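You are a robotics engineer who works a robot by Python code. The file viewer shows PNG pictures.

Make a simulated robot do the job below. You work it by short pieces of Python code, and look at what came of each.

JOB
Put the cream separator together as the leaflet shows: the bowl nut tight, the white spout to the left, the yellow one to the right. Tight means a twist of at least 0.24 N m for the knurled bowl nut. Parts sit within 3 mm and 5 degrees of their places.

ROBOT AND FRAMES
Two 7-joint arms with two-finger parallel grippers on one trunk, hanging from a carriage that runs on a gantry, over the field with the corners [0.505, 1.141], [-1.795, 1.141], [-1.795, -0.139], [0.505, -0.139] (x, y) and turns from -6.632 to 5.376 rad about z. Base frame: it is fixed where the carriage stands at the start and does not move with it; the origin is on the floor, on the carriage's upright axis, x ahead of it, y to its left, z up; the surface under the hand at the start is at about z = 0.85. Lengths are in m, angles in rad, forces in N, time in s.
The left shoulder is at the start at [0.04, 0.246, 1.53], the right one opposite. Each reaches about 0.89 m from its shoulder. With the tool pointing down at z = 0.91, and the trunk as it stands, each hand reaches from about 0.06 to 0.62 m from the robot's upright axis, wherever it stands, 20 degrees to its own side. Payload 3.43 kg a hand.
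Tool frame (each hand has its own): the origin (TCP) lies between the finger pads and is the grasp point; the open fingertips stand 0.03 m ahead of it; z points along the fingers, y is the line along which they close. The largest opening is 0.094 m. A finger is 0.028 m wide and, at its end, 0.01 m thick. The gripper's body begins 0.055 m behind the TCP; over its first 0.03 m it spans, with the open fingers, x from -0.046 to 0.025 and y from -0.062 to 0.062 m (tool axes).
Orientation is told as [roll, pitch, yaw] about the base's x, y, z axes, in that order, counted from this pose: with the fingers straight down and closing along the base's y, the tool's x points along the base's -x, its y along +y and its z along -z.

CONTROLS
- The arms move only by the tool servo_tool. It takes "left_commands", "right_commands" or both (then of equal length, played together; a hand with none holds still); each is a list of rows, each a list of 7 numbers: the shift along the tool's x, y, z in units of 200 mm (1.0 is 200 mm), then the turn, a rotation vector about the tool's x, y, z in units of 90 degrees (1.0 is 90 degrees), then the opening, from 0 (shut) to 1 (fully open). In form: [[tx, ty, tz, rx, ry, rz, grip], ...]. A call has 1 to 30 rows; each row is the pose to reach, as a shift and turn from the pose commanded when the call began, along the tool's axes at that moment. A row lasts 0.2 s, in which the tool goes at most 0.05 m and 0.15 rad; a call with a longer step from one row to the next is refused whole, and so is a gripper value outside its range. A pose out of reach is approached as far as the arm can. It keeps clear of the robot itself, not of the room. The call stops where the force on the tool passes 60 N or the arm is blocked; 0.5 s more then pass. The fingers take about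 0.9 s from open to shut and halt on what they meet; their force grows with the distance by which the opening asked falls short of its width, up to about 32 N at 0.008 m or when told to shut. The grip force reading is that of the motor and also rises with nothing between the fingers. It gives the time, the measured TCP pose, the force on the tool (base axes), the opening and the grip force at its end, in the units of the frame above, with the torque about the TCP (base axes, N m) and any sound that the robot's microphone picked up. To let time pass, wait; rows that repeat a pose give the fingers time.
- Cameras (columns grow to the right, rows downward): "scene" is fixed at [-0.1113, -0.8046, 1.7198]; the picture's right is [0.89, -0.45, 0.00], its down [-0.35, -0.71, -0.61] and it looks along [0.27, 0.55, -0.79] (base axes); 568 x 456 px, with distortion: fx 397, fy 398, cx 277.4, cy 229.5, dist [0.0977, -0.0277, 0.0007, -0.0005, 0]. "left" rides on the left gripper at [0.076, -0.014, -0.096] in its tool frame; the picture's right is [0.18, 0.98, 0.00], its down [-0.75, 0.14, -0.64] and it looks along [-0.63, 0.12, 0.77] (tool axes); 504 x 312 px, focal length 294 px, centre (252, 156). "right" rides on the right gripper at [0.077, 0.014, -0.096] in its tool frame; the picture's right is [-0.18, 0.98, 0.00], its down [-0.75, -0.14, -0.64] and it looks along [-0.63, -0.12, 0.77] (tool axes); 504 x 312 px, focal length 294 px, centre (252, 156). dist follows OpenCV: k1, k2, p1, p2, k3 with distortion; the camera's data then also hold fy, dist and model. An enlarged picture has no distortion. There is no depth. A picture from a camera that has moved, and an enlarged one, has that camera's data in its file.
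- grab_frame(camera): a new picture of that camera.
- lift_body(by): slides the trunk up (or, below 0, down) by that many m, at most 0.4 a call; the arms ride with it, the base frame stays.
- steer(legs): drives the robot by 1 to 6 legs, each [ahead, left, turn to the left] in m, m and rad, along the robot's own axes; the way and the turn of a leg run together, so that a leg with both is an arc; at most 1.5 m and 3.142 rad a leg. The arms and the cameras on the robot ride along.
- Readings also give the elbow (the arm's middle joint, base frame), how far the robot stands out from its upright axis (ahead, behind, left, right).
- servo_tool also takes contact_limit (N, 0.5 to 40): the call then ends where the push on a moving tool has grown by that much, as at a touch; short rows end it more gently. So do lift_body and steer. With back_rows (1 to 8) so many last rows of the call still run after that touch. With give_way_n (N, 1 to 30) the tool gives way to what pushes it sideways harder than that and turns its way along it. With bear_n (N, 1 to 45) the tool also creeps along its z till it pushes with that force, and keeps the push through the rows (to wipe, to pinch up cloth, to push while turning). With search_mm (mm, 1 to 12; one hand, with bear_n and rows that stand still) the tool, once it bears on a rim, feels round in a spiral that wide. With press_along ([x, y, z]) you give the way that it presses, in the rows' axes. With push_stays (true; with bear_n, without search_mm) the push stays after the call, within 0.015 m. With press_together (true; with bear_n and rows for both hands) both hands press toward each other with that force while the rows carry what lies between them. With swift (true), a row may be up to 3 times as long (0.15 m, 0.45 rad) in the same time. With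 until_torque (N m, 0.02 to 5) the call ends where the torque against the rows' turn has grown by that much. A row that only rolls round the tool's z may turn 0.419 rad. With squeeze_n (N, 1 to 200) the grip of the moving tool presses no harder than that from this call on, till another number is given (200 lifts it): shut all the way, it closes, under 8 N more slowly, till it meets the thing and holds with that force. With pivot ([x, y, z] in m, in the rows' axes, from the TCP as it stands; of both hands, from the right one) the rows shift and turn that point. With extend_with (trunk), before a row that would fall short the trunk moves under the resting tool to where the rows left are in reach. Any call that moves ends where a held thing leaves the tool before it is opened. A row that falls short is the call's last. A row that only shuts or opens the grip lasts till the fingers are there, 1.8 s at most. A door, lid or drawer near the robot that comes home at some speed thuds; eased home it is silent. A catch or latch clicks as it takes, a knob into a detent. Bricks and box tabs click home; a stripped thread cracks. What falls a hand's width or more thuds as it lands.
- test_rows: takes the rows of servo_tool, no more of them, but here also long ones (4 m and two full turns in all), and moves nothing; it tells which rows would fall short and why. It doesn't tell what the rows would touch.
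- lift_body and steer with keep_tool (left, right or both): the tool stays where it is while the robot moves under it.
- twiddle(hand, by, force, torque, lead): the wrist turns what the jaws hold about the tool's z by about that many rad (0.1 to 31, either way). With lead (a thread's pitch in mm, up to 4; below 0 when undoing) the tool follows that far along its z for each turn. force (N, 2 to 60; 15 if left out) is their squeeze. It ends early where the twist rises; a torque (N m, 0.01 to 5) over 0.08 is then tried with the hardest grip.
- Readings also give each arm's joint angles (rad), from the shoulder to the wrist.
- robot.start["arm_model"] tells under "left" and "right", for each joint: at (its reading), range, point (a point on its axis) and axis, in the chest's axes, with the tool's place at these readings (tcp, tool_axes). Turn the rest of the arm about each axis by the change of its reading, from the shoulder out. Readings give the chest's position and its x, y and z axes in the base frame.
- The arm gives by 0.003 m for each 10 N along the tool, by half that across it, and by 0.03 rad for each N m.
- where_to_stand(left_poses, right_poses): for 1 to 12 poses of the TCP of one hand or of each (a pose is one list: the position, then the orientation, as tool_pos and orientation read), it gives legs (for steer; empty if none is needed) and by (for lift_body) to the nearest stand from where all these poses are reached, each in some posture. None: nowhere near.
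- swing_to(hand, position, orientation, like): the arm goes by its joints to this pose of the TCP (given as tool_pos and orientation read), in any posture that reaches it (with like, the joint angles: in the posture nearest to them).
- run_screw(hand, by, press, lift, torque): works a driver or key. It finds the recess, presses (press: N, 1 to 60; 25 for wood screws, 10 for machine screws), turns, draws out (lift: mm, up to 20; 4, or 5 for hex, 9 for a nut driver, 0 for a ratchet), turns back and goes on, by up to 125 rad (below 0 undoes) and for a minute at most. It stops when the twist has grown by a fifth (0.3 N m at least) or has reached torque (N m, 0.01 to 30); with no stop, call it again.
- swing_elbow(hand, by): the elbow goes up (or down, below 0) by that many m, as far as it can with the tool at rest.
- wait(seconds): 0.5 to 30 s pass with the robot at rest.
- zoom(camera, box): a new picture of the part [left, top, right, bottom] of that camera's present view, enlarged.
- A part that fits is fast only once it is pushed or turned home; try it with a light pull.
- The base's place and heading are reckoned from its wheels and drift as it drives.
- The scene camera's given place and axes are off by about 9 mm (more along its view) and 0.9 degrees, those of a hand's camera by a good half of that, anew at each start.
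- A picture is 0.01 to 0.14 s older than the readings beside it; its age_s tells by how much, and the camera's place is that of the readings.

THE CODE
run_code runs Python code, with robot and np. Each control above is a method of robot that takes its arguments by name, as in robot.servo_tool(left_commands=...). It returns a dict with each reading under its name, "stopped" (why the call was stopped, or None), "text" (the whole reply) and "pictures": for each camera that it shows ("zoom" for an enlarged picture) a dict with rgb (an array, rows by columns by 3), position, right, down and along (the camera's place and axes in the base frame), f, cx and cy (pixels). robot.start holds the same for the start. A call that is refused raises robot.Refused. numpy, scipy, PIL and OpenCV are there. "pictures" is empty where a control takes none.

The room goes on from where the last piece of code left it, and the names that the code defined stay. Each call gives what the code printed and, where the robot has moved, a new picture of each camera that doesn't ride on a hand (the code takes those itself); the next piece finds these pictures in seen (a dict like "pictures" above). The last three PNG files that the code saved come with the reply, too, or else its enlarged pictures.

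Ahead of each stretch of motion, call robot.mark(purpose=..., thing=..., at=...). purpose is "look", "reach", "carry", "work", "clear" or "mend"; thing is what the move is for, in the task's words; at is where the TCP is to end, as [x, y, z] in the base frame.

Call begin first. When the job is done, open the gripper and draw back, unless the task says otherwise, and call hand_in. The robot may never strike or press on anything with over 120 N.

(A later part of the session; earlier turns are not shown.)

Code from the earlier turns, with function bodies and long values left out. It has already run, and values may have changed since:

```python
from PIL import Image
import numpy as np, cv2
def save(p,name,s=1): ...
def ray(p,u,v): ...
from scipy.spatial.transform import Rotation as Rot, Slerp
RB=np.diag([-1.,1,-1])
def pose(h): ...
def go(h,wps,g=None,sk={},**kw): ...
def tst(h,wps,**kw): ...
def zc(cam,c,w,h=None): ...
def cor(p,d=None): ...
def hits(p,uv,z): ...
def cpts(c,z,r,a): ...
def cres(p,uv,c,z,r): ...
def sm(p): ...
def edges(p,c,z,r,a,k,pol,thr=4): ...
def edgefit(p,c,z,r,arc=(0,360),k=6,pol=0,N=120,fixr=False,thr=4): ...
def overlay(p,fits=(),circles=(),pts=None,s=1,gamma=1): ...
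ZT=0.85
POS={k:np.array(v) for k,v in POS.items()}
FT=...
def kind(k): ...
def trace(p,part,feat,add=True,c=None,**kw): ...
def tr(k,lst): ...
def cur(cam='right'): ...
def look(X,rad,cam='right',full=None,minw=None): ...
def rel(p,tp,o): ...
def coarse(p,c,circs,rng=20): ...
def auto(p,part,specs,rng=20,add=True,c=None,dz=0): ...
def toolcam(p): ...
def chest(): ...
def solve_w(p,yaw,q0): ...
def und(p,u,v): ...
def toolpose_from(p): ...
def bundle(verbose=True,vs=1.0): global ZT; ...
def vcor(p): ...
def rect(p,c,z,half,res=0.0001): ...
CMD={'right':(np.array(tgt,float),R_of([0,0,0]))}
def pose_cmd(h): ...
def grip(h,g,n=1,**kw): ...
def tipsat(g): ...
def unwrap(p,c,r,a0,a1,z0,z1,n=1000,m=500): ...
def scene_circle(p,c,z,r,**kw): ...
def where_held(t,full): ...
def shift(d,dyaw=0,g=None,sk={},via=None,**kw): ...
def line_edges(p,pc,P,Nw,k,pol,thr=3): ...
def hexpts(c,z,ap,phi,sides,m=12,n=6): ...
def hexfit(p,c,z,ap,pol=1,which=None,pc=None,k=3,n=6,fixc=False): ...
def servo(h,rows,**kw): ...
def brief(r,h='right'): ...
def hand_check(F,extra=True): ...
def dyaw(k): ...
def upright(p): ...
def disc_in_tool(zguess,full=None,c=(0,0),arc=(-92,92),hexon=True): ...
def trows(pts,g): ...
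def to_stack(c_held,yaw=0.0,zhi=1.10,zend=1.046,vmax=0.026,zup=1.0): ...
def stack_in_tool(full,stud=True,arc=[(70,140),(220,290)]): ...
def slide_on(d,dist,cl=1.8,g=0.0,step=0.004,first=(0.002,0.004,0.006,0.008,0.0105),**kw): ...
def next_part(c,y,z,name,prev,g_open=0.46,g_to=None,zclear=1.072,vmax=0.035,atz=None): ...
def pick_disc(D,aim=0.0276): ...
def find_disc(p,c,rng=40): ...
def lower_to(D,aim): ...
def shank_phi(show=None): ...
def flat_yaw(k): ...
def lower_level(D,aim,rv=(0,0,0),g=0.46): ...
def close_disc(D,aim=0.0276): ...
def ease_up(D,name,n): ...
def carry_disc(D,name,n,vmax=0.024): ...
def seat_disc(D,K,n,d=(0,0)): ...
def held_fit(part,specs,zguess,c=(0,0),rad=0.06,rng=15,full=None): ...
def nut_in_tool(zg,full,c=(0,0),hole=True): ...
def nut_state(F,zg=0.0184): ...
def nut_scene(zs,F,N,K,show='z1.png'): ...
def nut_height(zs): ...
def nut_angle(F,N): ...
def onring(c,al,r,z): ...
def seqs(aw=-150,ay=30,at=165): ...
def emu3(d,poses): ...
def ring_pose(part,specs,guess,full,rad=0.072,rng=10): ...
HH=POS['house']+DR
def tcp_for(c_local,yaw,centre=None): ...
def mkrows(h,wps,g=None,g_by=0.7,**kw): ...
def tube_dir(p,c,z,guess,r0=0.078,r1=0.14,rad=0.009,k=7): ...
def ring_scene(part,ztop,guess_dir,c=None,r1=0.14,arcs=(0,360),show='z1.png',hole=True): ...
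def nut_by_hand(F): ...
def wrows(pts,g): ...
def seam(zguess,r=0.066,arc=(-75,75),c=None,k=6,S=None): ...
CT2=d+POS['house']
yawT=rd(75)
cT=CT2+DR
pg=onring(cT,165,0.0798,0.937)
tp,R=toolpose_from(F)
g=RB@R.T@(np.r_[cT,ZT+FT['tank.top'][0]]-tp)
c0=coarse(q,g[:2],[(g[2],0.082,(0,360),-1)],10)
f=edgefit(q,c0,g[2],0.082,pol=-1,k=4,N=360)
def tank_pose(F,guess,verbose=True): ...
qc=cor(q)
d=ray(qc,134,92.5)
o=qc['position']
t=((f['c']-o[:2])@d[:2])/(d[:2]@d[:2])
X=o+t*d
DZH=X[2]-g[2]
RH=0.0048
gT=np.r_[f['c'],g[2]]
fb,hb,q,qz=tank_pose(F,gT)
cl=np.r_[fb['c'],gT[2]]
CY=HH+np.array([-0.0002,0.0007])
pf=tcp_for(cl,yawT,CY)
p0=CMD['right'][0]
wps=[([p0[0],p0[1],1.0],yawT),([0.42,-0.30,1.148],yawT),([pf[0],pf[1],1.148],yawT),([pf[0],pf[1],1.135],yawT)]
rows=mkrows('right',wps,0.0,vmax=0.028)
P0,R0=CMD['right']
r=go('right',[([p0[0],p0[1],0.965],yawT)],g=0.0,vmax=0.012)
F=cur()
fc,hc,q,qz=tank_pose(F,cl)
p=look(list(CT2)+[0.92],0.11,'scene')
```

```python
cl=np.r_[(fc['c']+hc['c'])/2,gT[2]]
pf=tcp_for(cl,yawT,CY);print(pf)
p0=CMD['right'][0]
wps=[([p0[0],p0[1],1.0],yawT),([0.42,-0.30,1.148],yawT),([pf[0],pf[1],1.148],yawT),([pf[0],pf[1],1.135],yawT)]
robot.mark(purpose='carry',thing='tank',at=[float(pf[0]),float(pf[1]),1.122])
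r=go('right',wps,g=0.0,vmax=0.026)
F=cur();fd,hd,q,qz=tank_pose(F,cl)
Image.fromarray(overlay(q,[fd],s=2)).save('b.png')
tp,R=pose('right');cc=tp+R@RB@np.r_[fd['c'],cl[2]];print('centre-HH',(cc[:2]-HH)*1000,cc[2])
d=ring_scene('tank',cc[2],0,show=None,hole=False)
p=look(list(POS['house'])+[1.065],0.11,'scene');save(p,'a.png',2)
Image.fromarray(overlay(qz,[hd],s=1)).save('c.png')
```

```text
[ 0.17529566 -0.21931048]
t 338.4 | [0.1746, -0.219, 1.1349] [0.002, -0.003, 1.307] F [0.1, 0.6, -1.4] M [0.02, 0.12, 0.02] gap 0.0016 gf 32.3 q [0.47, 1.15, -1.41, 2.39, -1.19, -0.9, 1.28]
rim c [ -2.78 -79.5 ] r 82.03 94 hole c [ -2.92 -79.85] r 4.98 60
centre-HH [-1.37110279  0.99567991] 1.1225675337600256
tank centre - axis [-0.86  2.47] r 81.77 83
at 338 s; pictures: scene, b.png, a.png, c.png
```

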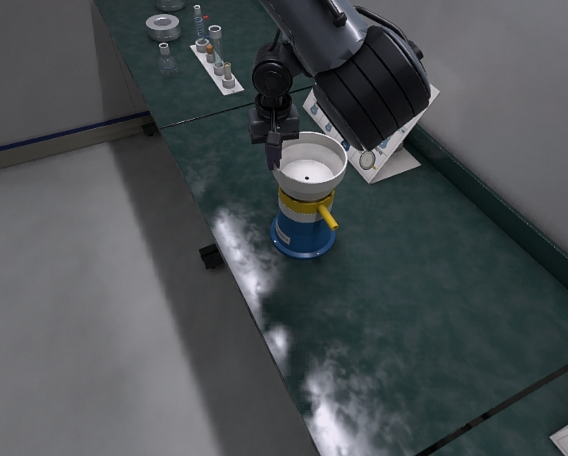

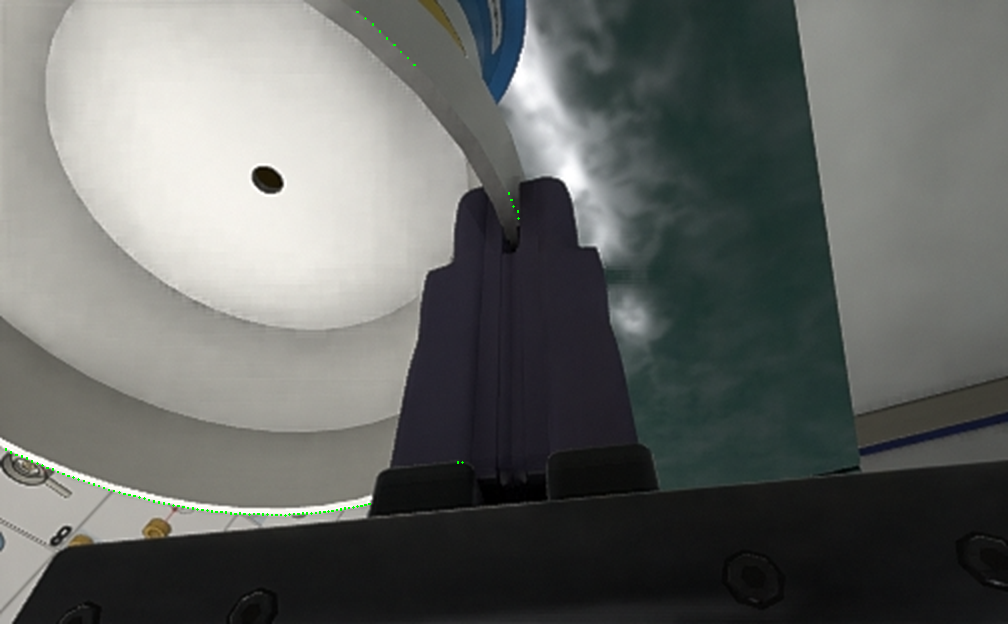

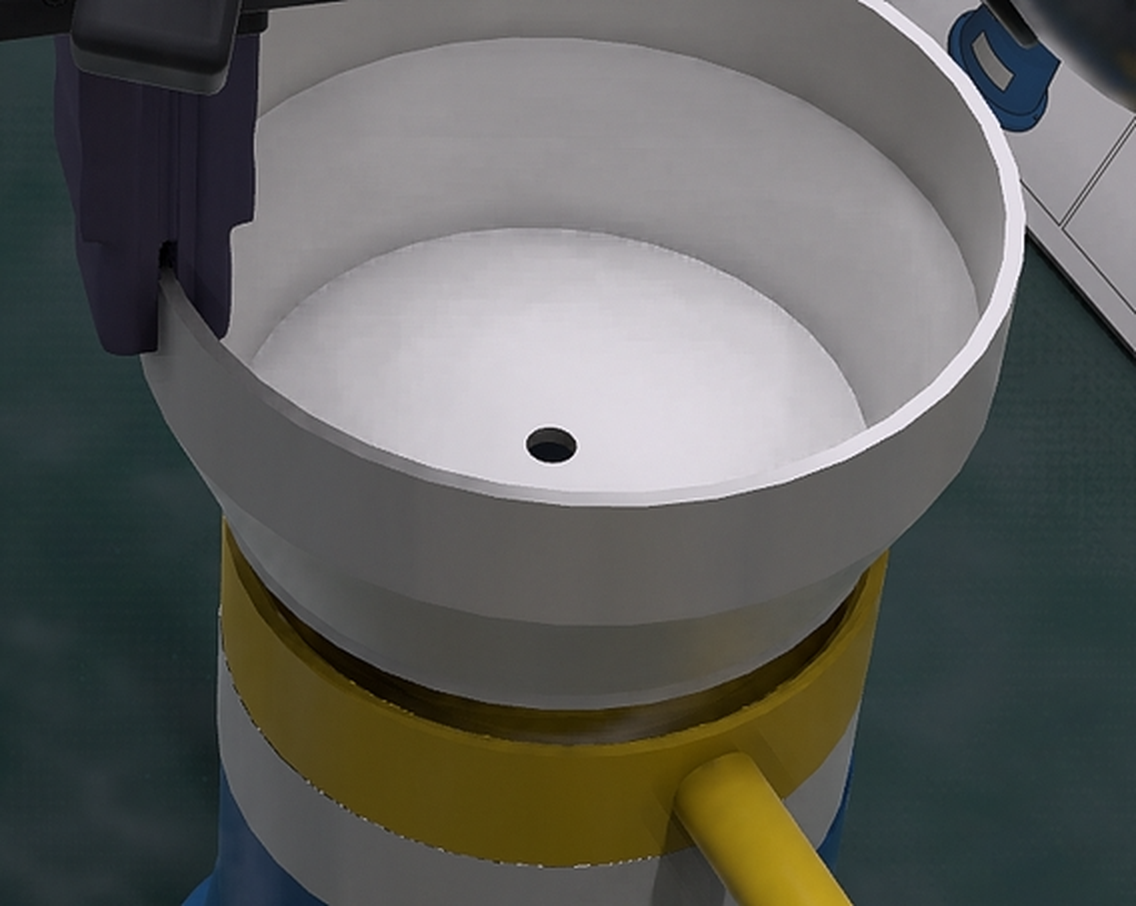

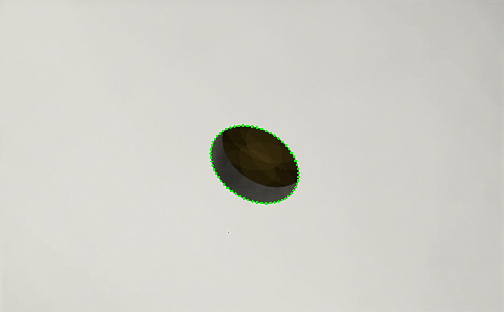

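```python
S=cur('scene')
hh=tp+R@RB@np.r_[hd['c'],cl[2]+DZH];print('hole by hand',(hh[:2]-HH)*1000,hh[2])
p=look(list(POS['house'])+[hh[2]],0.02,'scene',full=S)
c0=coarse(p,POS['house'],[(hh[2],0.005,(0,360),1)],25)
h=edgefit(p,c0,hh[2],0.005,pol=1,k=4,N=60);print('hole by scene',(h['c']-POS['house'])*1000,h['r'],h['n'])
p2=look(list(POS['house'])+[1.1],0.10,'scene',full=S)
f=edgefit(p2,POS['house']+[-0.0008,0.002],cc[2],0.082,pol=-1,k=4,N=240);print('rim by scene',(f['c']-POS['house'])*1000,f['r'],f['n'])
Image.fromarray(overlay(p2,[f],s=2)).save('a.png')
print(CMD['right'][0],tp)
```

```text
hole by hand [-1.15042095  0.9980498 ] 1.0557472457456312
hole by scene [-1.12073365  3.53542927] 0.004892780149396058 60
rim by scene [-0.86117442  2.409563  ] 0.08172292782451714 165
[ 0.17529566 -0.21931048  1.135     ] [ 0.1746 -0.219   1.1349]
at 338 s; pictures: a.png
```

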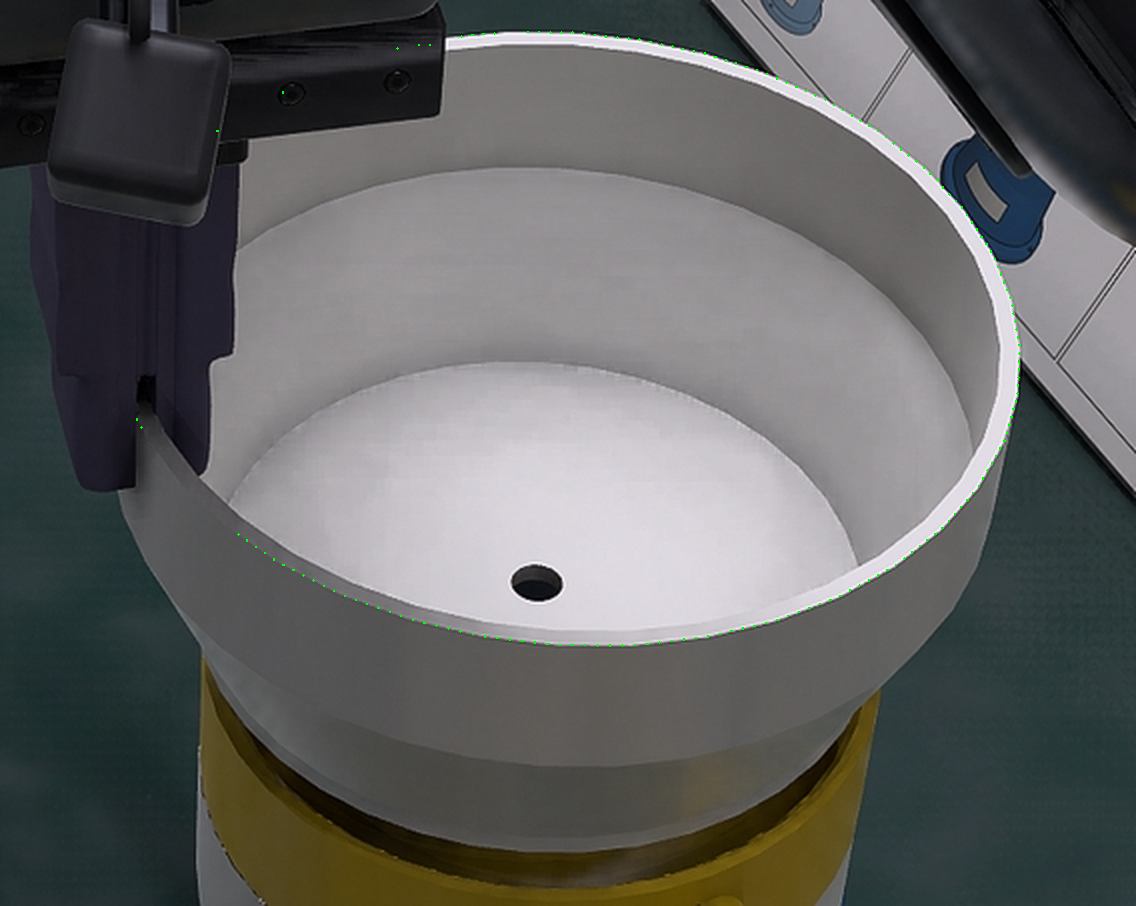

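```python
robot.mark(purpose='carry',thing='tank',at=[float(pf[0]),float(pf[1])-0.001,1.1225])
dz=[0.002,0.004,0.0055,0.007,0.008,0.009,0.010,0.011,0.012,0.013,0.014,0.015,0.016]
r=servo('right',wrows([[0.0003,-0.0011,-z] for z in dz],0.0),contact_limit=3)
F=cur();fe,he,q,qz=tank_pose(F,cl)
tp,R=pose('right');cc=tp+R@RB@np.r_[fe['c'],cl[2]];print('centre-HH',(cc[:2]-HH)*1000,cc[2])
S=cur('scene')
p2=look(list(POS['house'])+[1.09],0.10,'scene',full=S)
f=edgefit(p2,POS['house'],cc[2],0.082,pol=-1,k=6,N=240);print('rim by scene',(f['c']-POS['house'])*1000,f['r'],f['n'])
p=look(list(POS['house'])+[1.045],0.09,'scene',full=S);save(p,'a.png',2)
print(r['right_mean force'] if 'right_mean force' in r else '')
```

```text
t 341.5 | [0.1763, -0.2189, 1.1211] [-0.001, -0.003, 1.307] F [0.1, -0.2, 0.1] M [0.04, 0.0, 0.01] gap 0.0016 gf 31.7 q [0.44, 1.15, -1.42, 2.35, -1.11, -0.91, 1.2]
    ["stopped in row 13 (right hand): the force on the tool changed by as much as was asked; the commanded pose now lies on the row's line, as far along as the tool got"]
rim c [ -2.78 -80.14] r 82.54 93 hole c [ -2.84 -80.21] r 5.0 60
centre-HH [0.9834111  0.91565898] 1.1090066535610668
rim by scene [0.52480772 2.38230965] 0.08218335559456155 172
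at 341 s; pictures: scene, a.png
```

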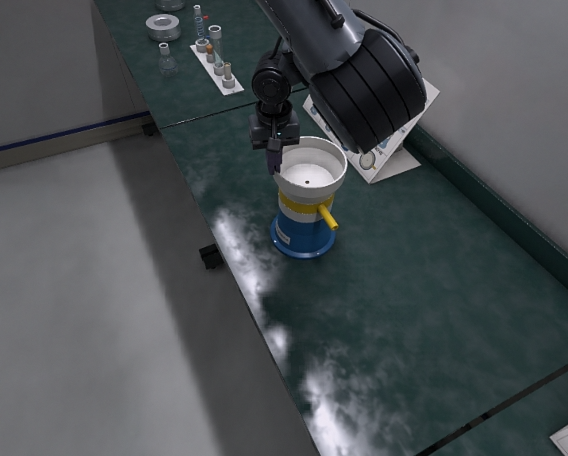

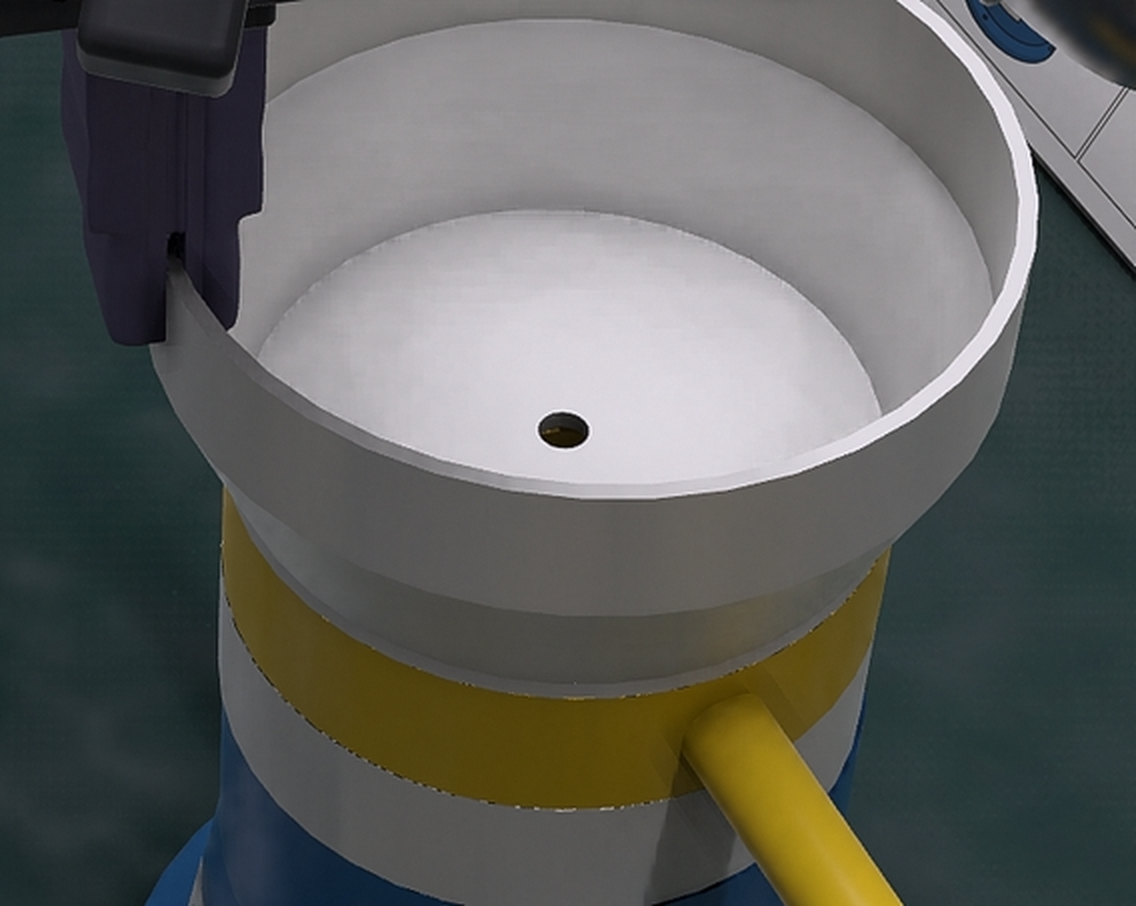

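```python
p0=CMD['right'][0];print(p0)
wps=[([p0[0],p0[1],1.172],yawT),([0.25,-0.33,1.185],yawT),([0.36,-0.46,1.195],yawT)]
print(tst('right',wps,g=0.13,vmax=0.03))
rows=mkrows('right',wps,0.13,vmax=0.03)
P0,R0=CMD['right']
for r_ in rows:
    p=P0+R0@np.array(r_[:3])*0.2
    print(p.round(3),'dist',round(np.linalg.norm(p[:2]-HH),3),'tip',round(p[2]-0.029,3))
```

```text
[ 0.17559566 -0.22041048  1.12109302]
(15, 'every row is in reach')
[ 0.176 -0.22   1.128] dist 0.08 tip 1.099
[ 0.176 -0.22   1.147] dist 0.08 tip 1.118
[ 0.18  -0.227  1.168] dist 0.073 tip 1.139
[ 0.194 -0.247  1.175] dist 0.058 tip 1.146
[ 0.21  -0.271  1.178] dist 0.05 tip 1.149
[ 0.226 -0.294  1.181] dist 0.057 tip 1.152
[ 0.242 -0.318  1.183] dist 0.075 tip 1.154
[ 0.26  -0.341  1.186] dist 0.098 tip 1.157
[ 0.278 -0.363  1.188] dist 0.122 tip 1.159
[ 0.296 -0.385  1.189] dist 0.148 tip 1.16
[ 0.315 -0.407  1.191] dist 0.175 tip 1.162
[ 0.333 -0.429  1.193] dist 0.202 tip 1.164
[ 0.348 -0.445  1.194] dist 0.223 tip 1.165
[ 0.356 -0.456  1.195] dist 0.237 tip 1.166
[ 0.36  -0.46   1.195] dist 0.242 tip 1.166
at 341 s; pictures: scene
```

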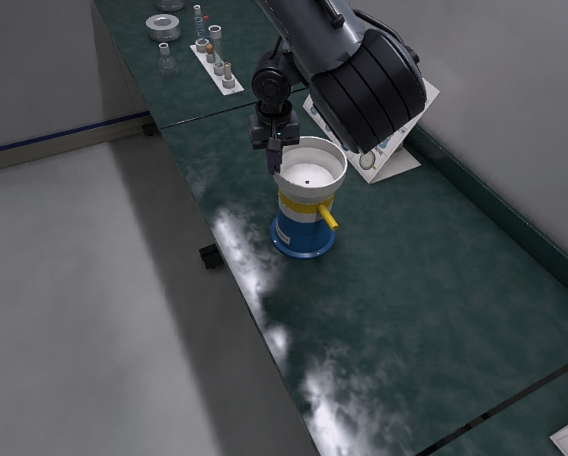

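```python
robot.mark(purpose='clear',thing='tank',at=[0.36,-0.46,1.195])
r=grip('right',0.13)
rows=mkrows('right',wps,0.13,vmax=0.03)
for i,r_ in enumerate(rows):
    r_[6]=0.13 if i<4 else min(1.0,0.13+0.87*(i-3)/7)
r=servo('right',rows)
S=cur('scene')
p=look(list(POS['house'])+[1.0],0.16,'scene',full=S);save(p,'a.png',2)
p2=look(list(POS['house'])+[1.10],0.10,'scene',full=S)
f=edgefit(p2,POS['house'],1.1102,0.082,pol=-1,k=6,N=240);print('tank rim by scene',(f['c']-POS['house'])*1000,f['r'],f['n'])
Image.fromarray(overlay(p2,[f],s=2)).save('b.png')
for z in (0.9762,1.0084,1.0404): seam(z,S=S)
p3=look(list(POS['house'])+[1.01],0.14,'scene',full=S)
tube_dir(p3,POS['house']+[-0.0002,0.0009],1.0244,-90,r0=0.085,r1=0.122)
save(S,'c.png',2)
```

```text
t 342.2 | [0.1763, -0.2189, 1.1211] [-0.001, -0.003, 1.307] F [0.3, -0.2, -0.5] M [0.01, 0.0, -0.01] gap 0.0115 gf 0.0 q [0.44, 1.15, -1.42, 2.35, -1.1, -0.91, 1.2]
t 345.5 | [0.3618, -0.461, 1.1947] [-0.005, -0.002, 1.308] F [-0.3, 1.4, -0.8] M [-0.01, 0.02, 0.04] gap 0.0935 gf 0.0 q [0.68, 1.48, -1.1, 1.86, -1.18, -0.18, 0.58]
tank rim by scene [-0.21918261  1.27879358] 0.08202519640720661 240
seam z by sector [0.9757, 0.9766, 0.9772, 0.9779]
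seam z by sector [1.0077, 1.0089, 1.0094, 1.0107]
seam z by sector [1.0402, 1.0409, 1.0414, 1.0423]
tube direction: parallel -92.49 radial -90.99 n 25
at 346 s; pictures: scene, a.png, b.png, c.png
```

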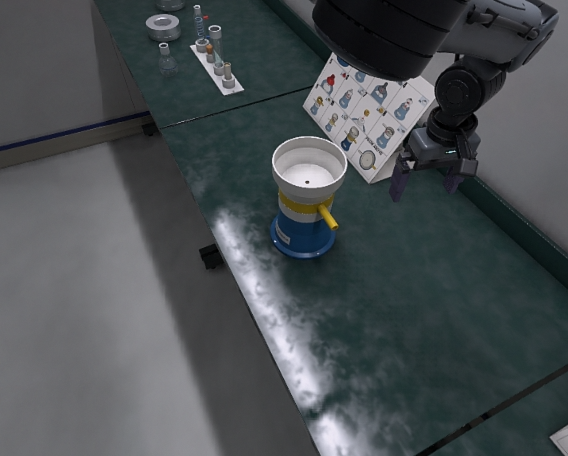

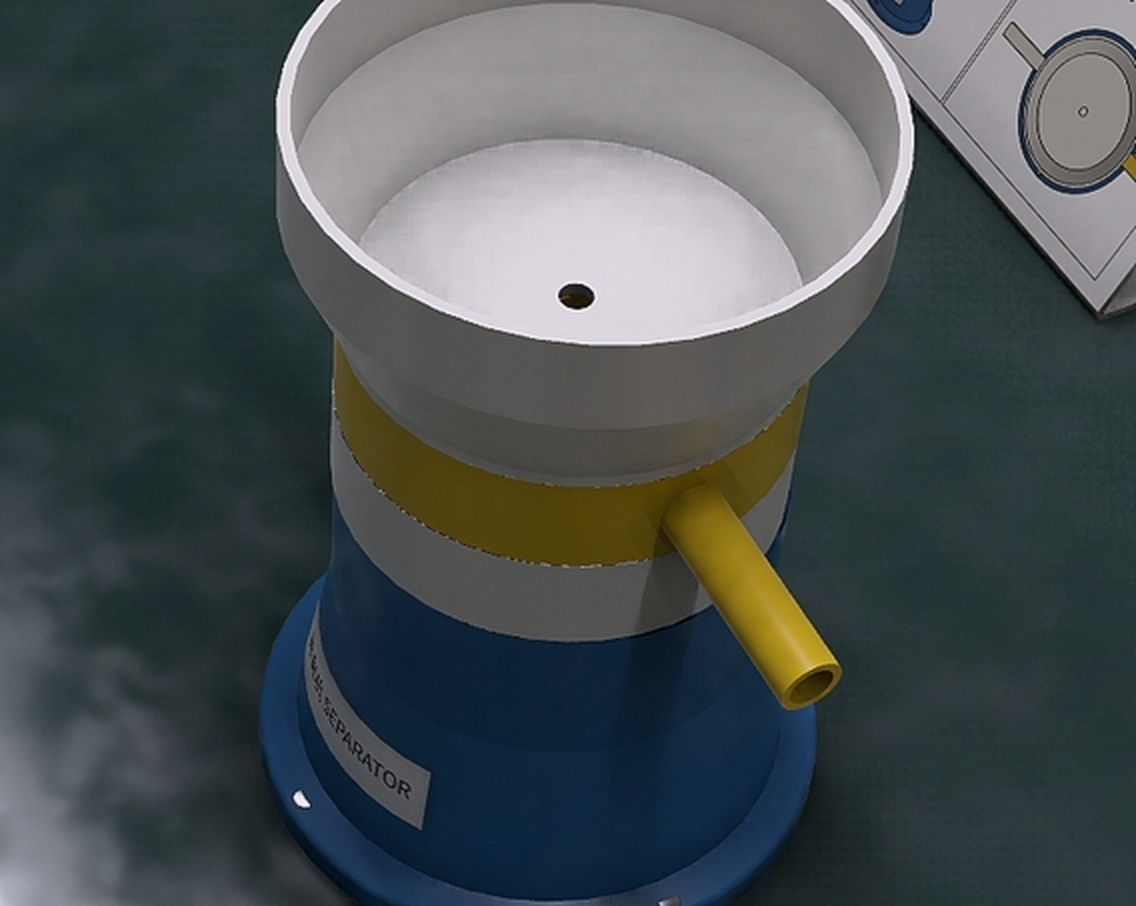

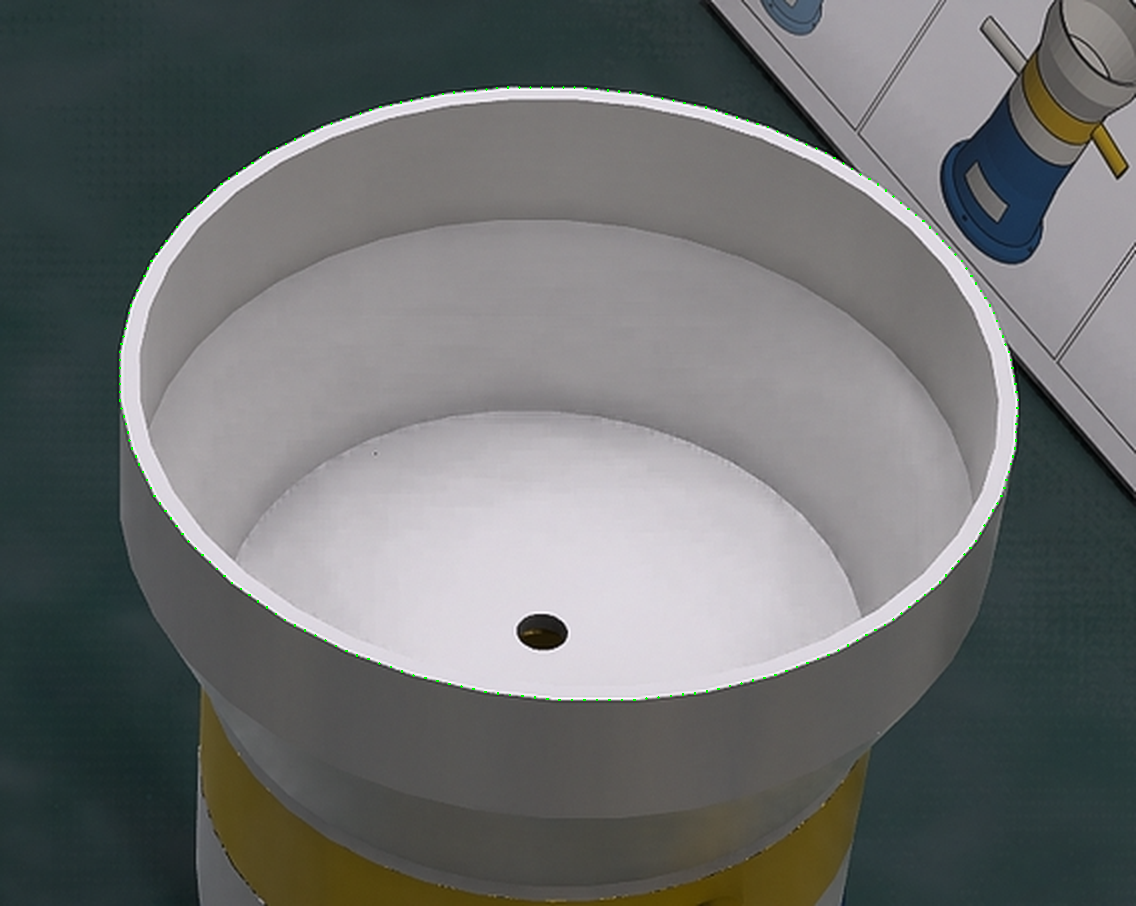

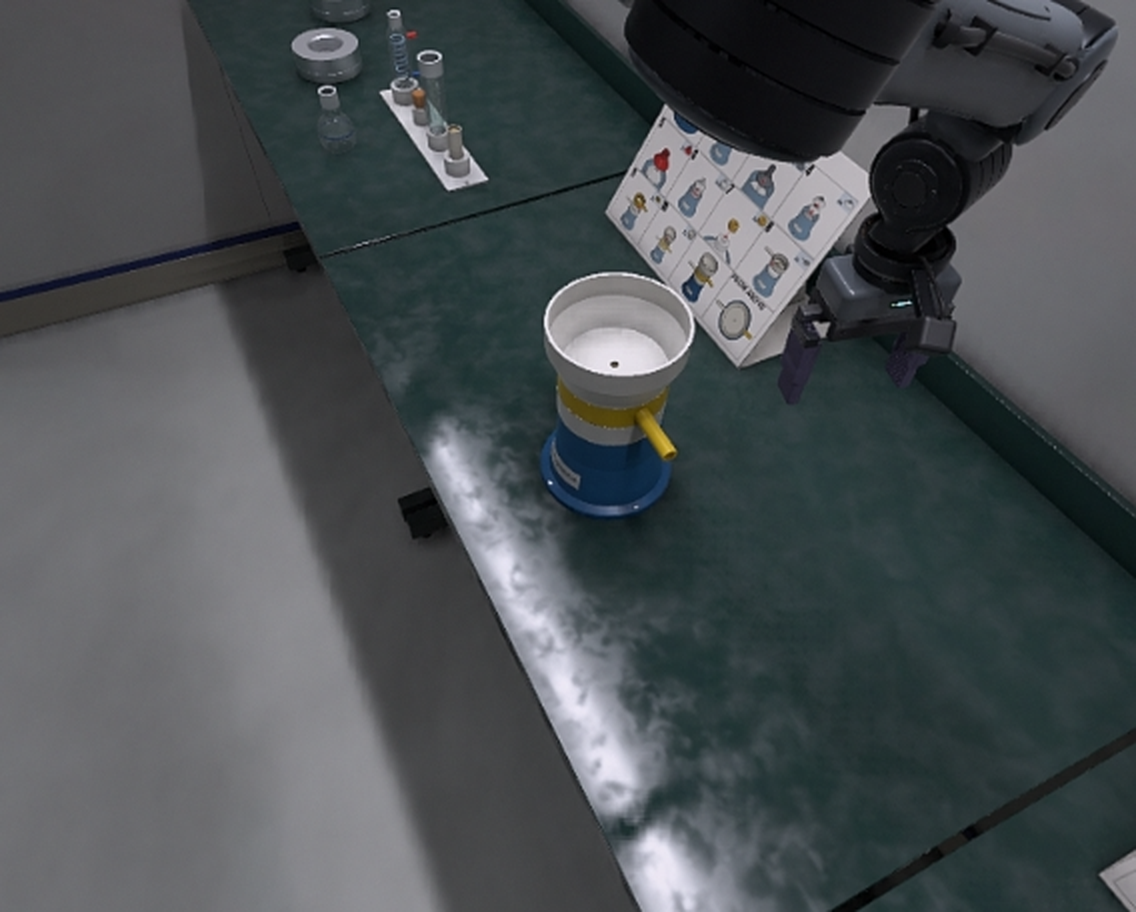

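```python
S=cur('scene');S0=robot.start['pictures']['scene']['rgb']
Image.fromarray(np.hstack([S0,S['rgb']]).astype('uint8')).resize((1704,684),Image.LANCZOS).save('a.png')
a=robot.grab_frame(camera='right')['pictures']['right']['rgb'];b=robot.grab_frame(camera='left')['pictures']['left']['rgb']
Image.fromarray(np.hstack([b,a]).astype('uint8')).resize((1512,468),Image.LANCZOS).save('b.png')
```

```text
at 346 s; pictures: a.png, b.png
```

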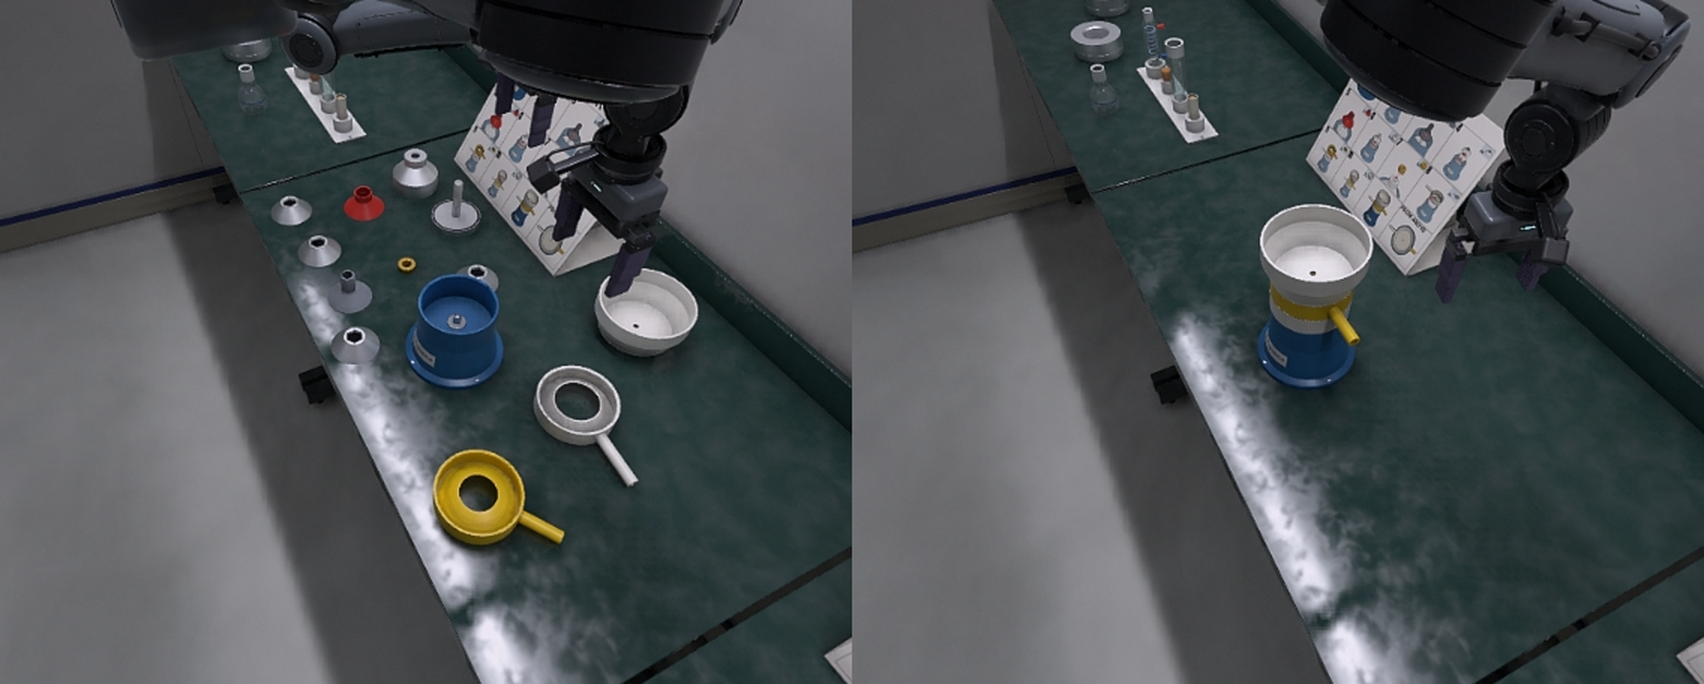

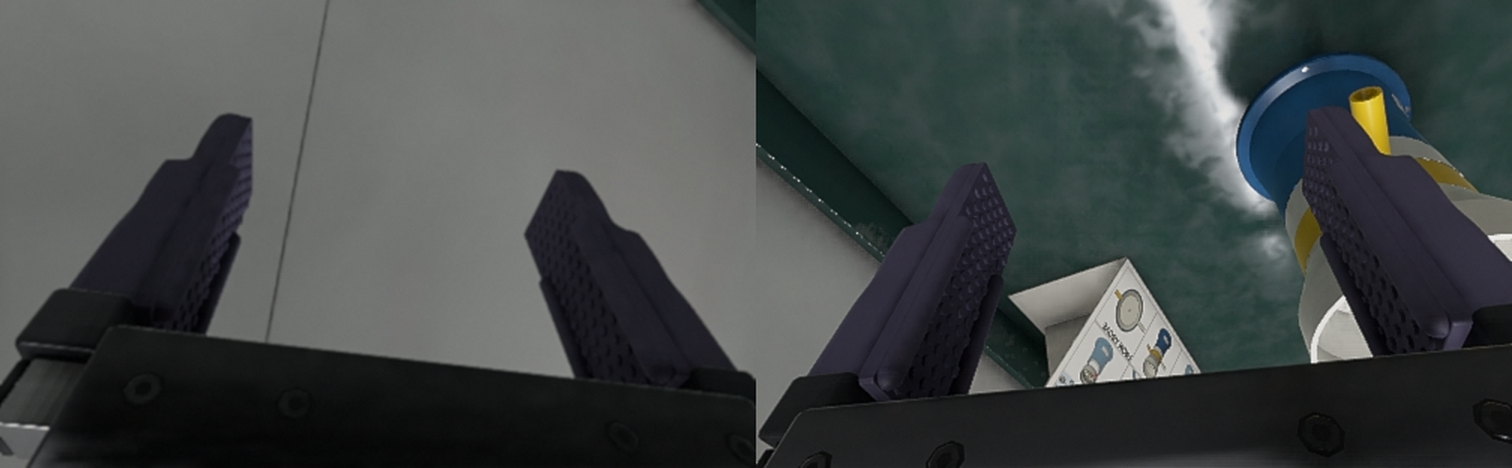

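Request:
hand_in()

```text
Handed in.
```

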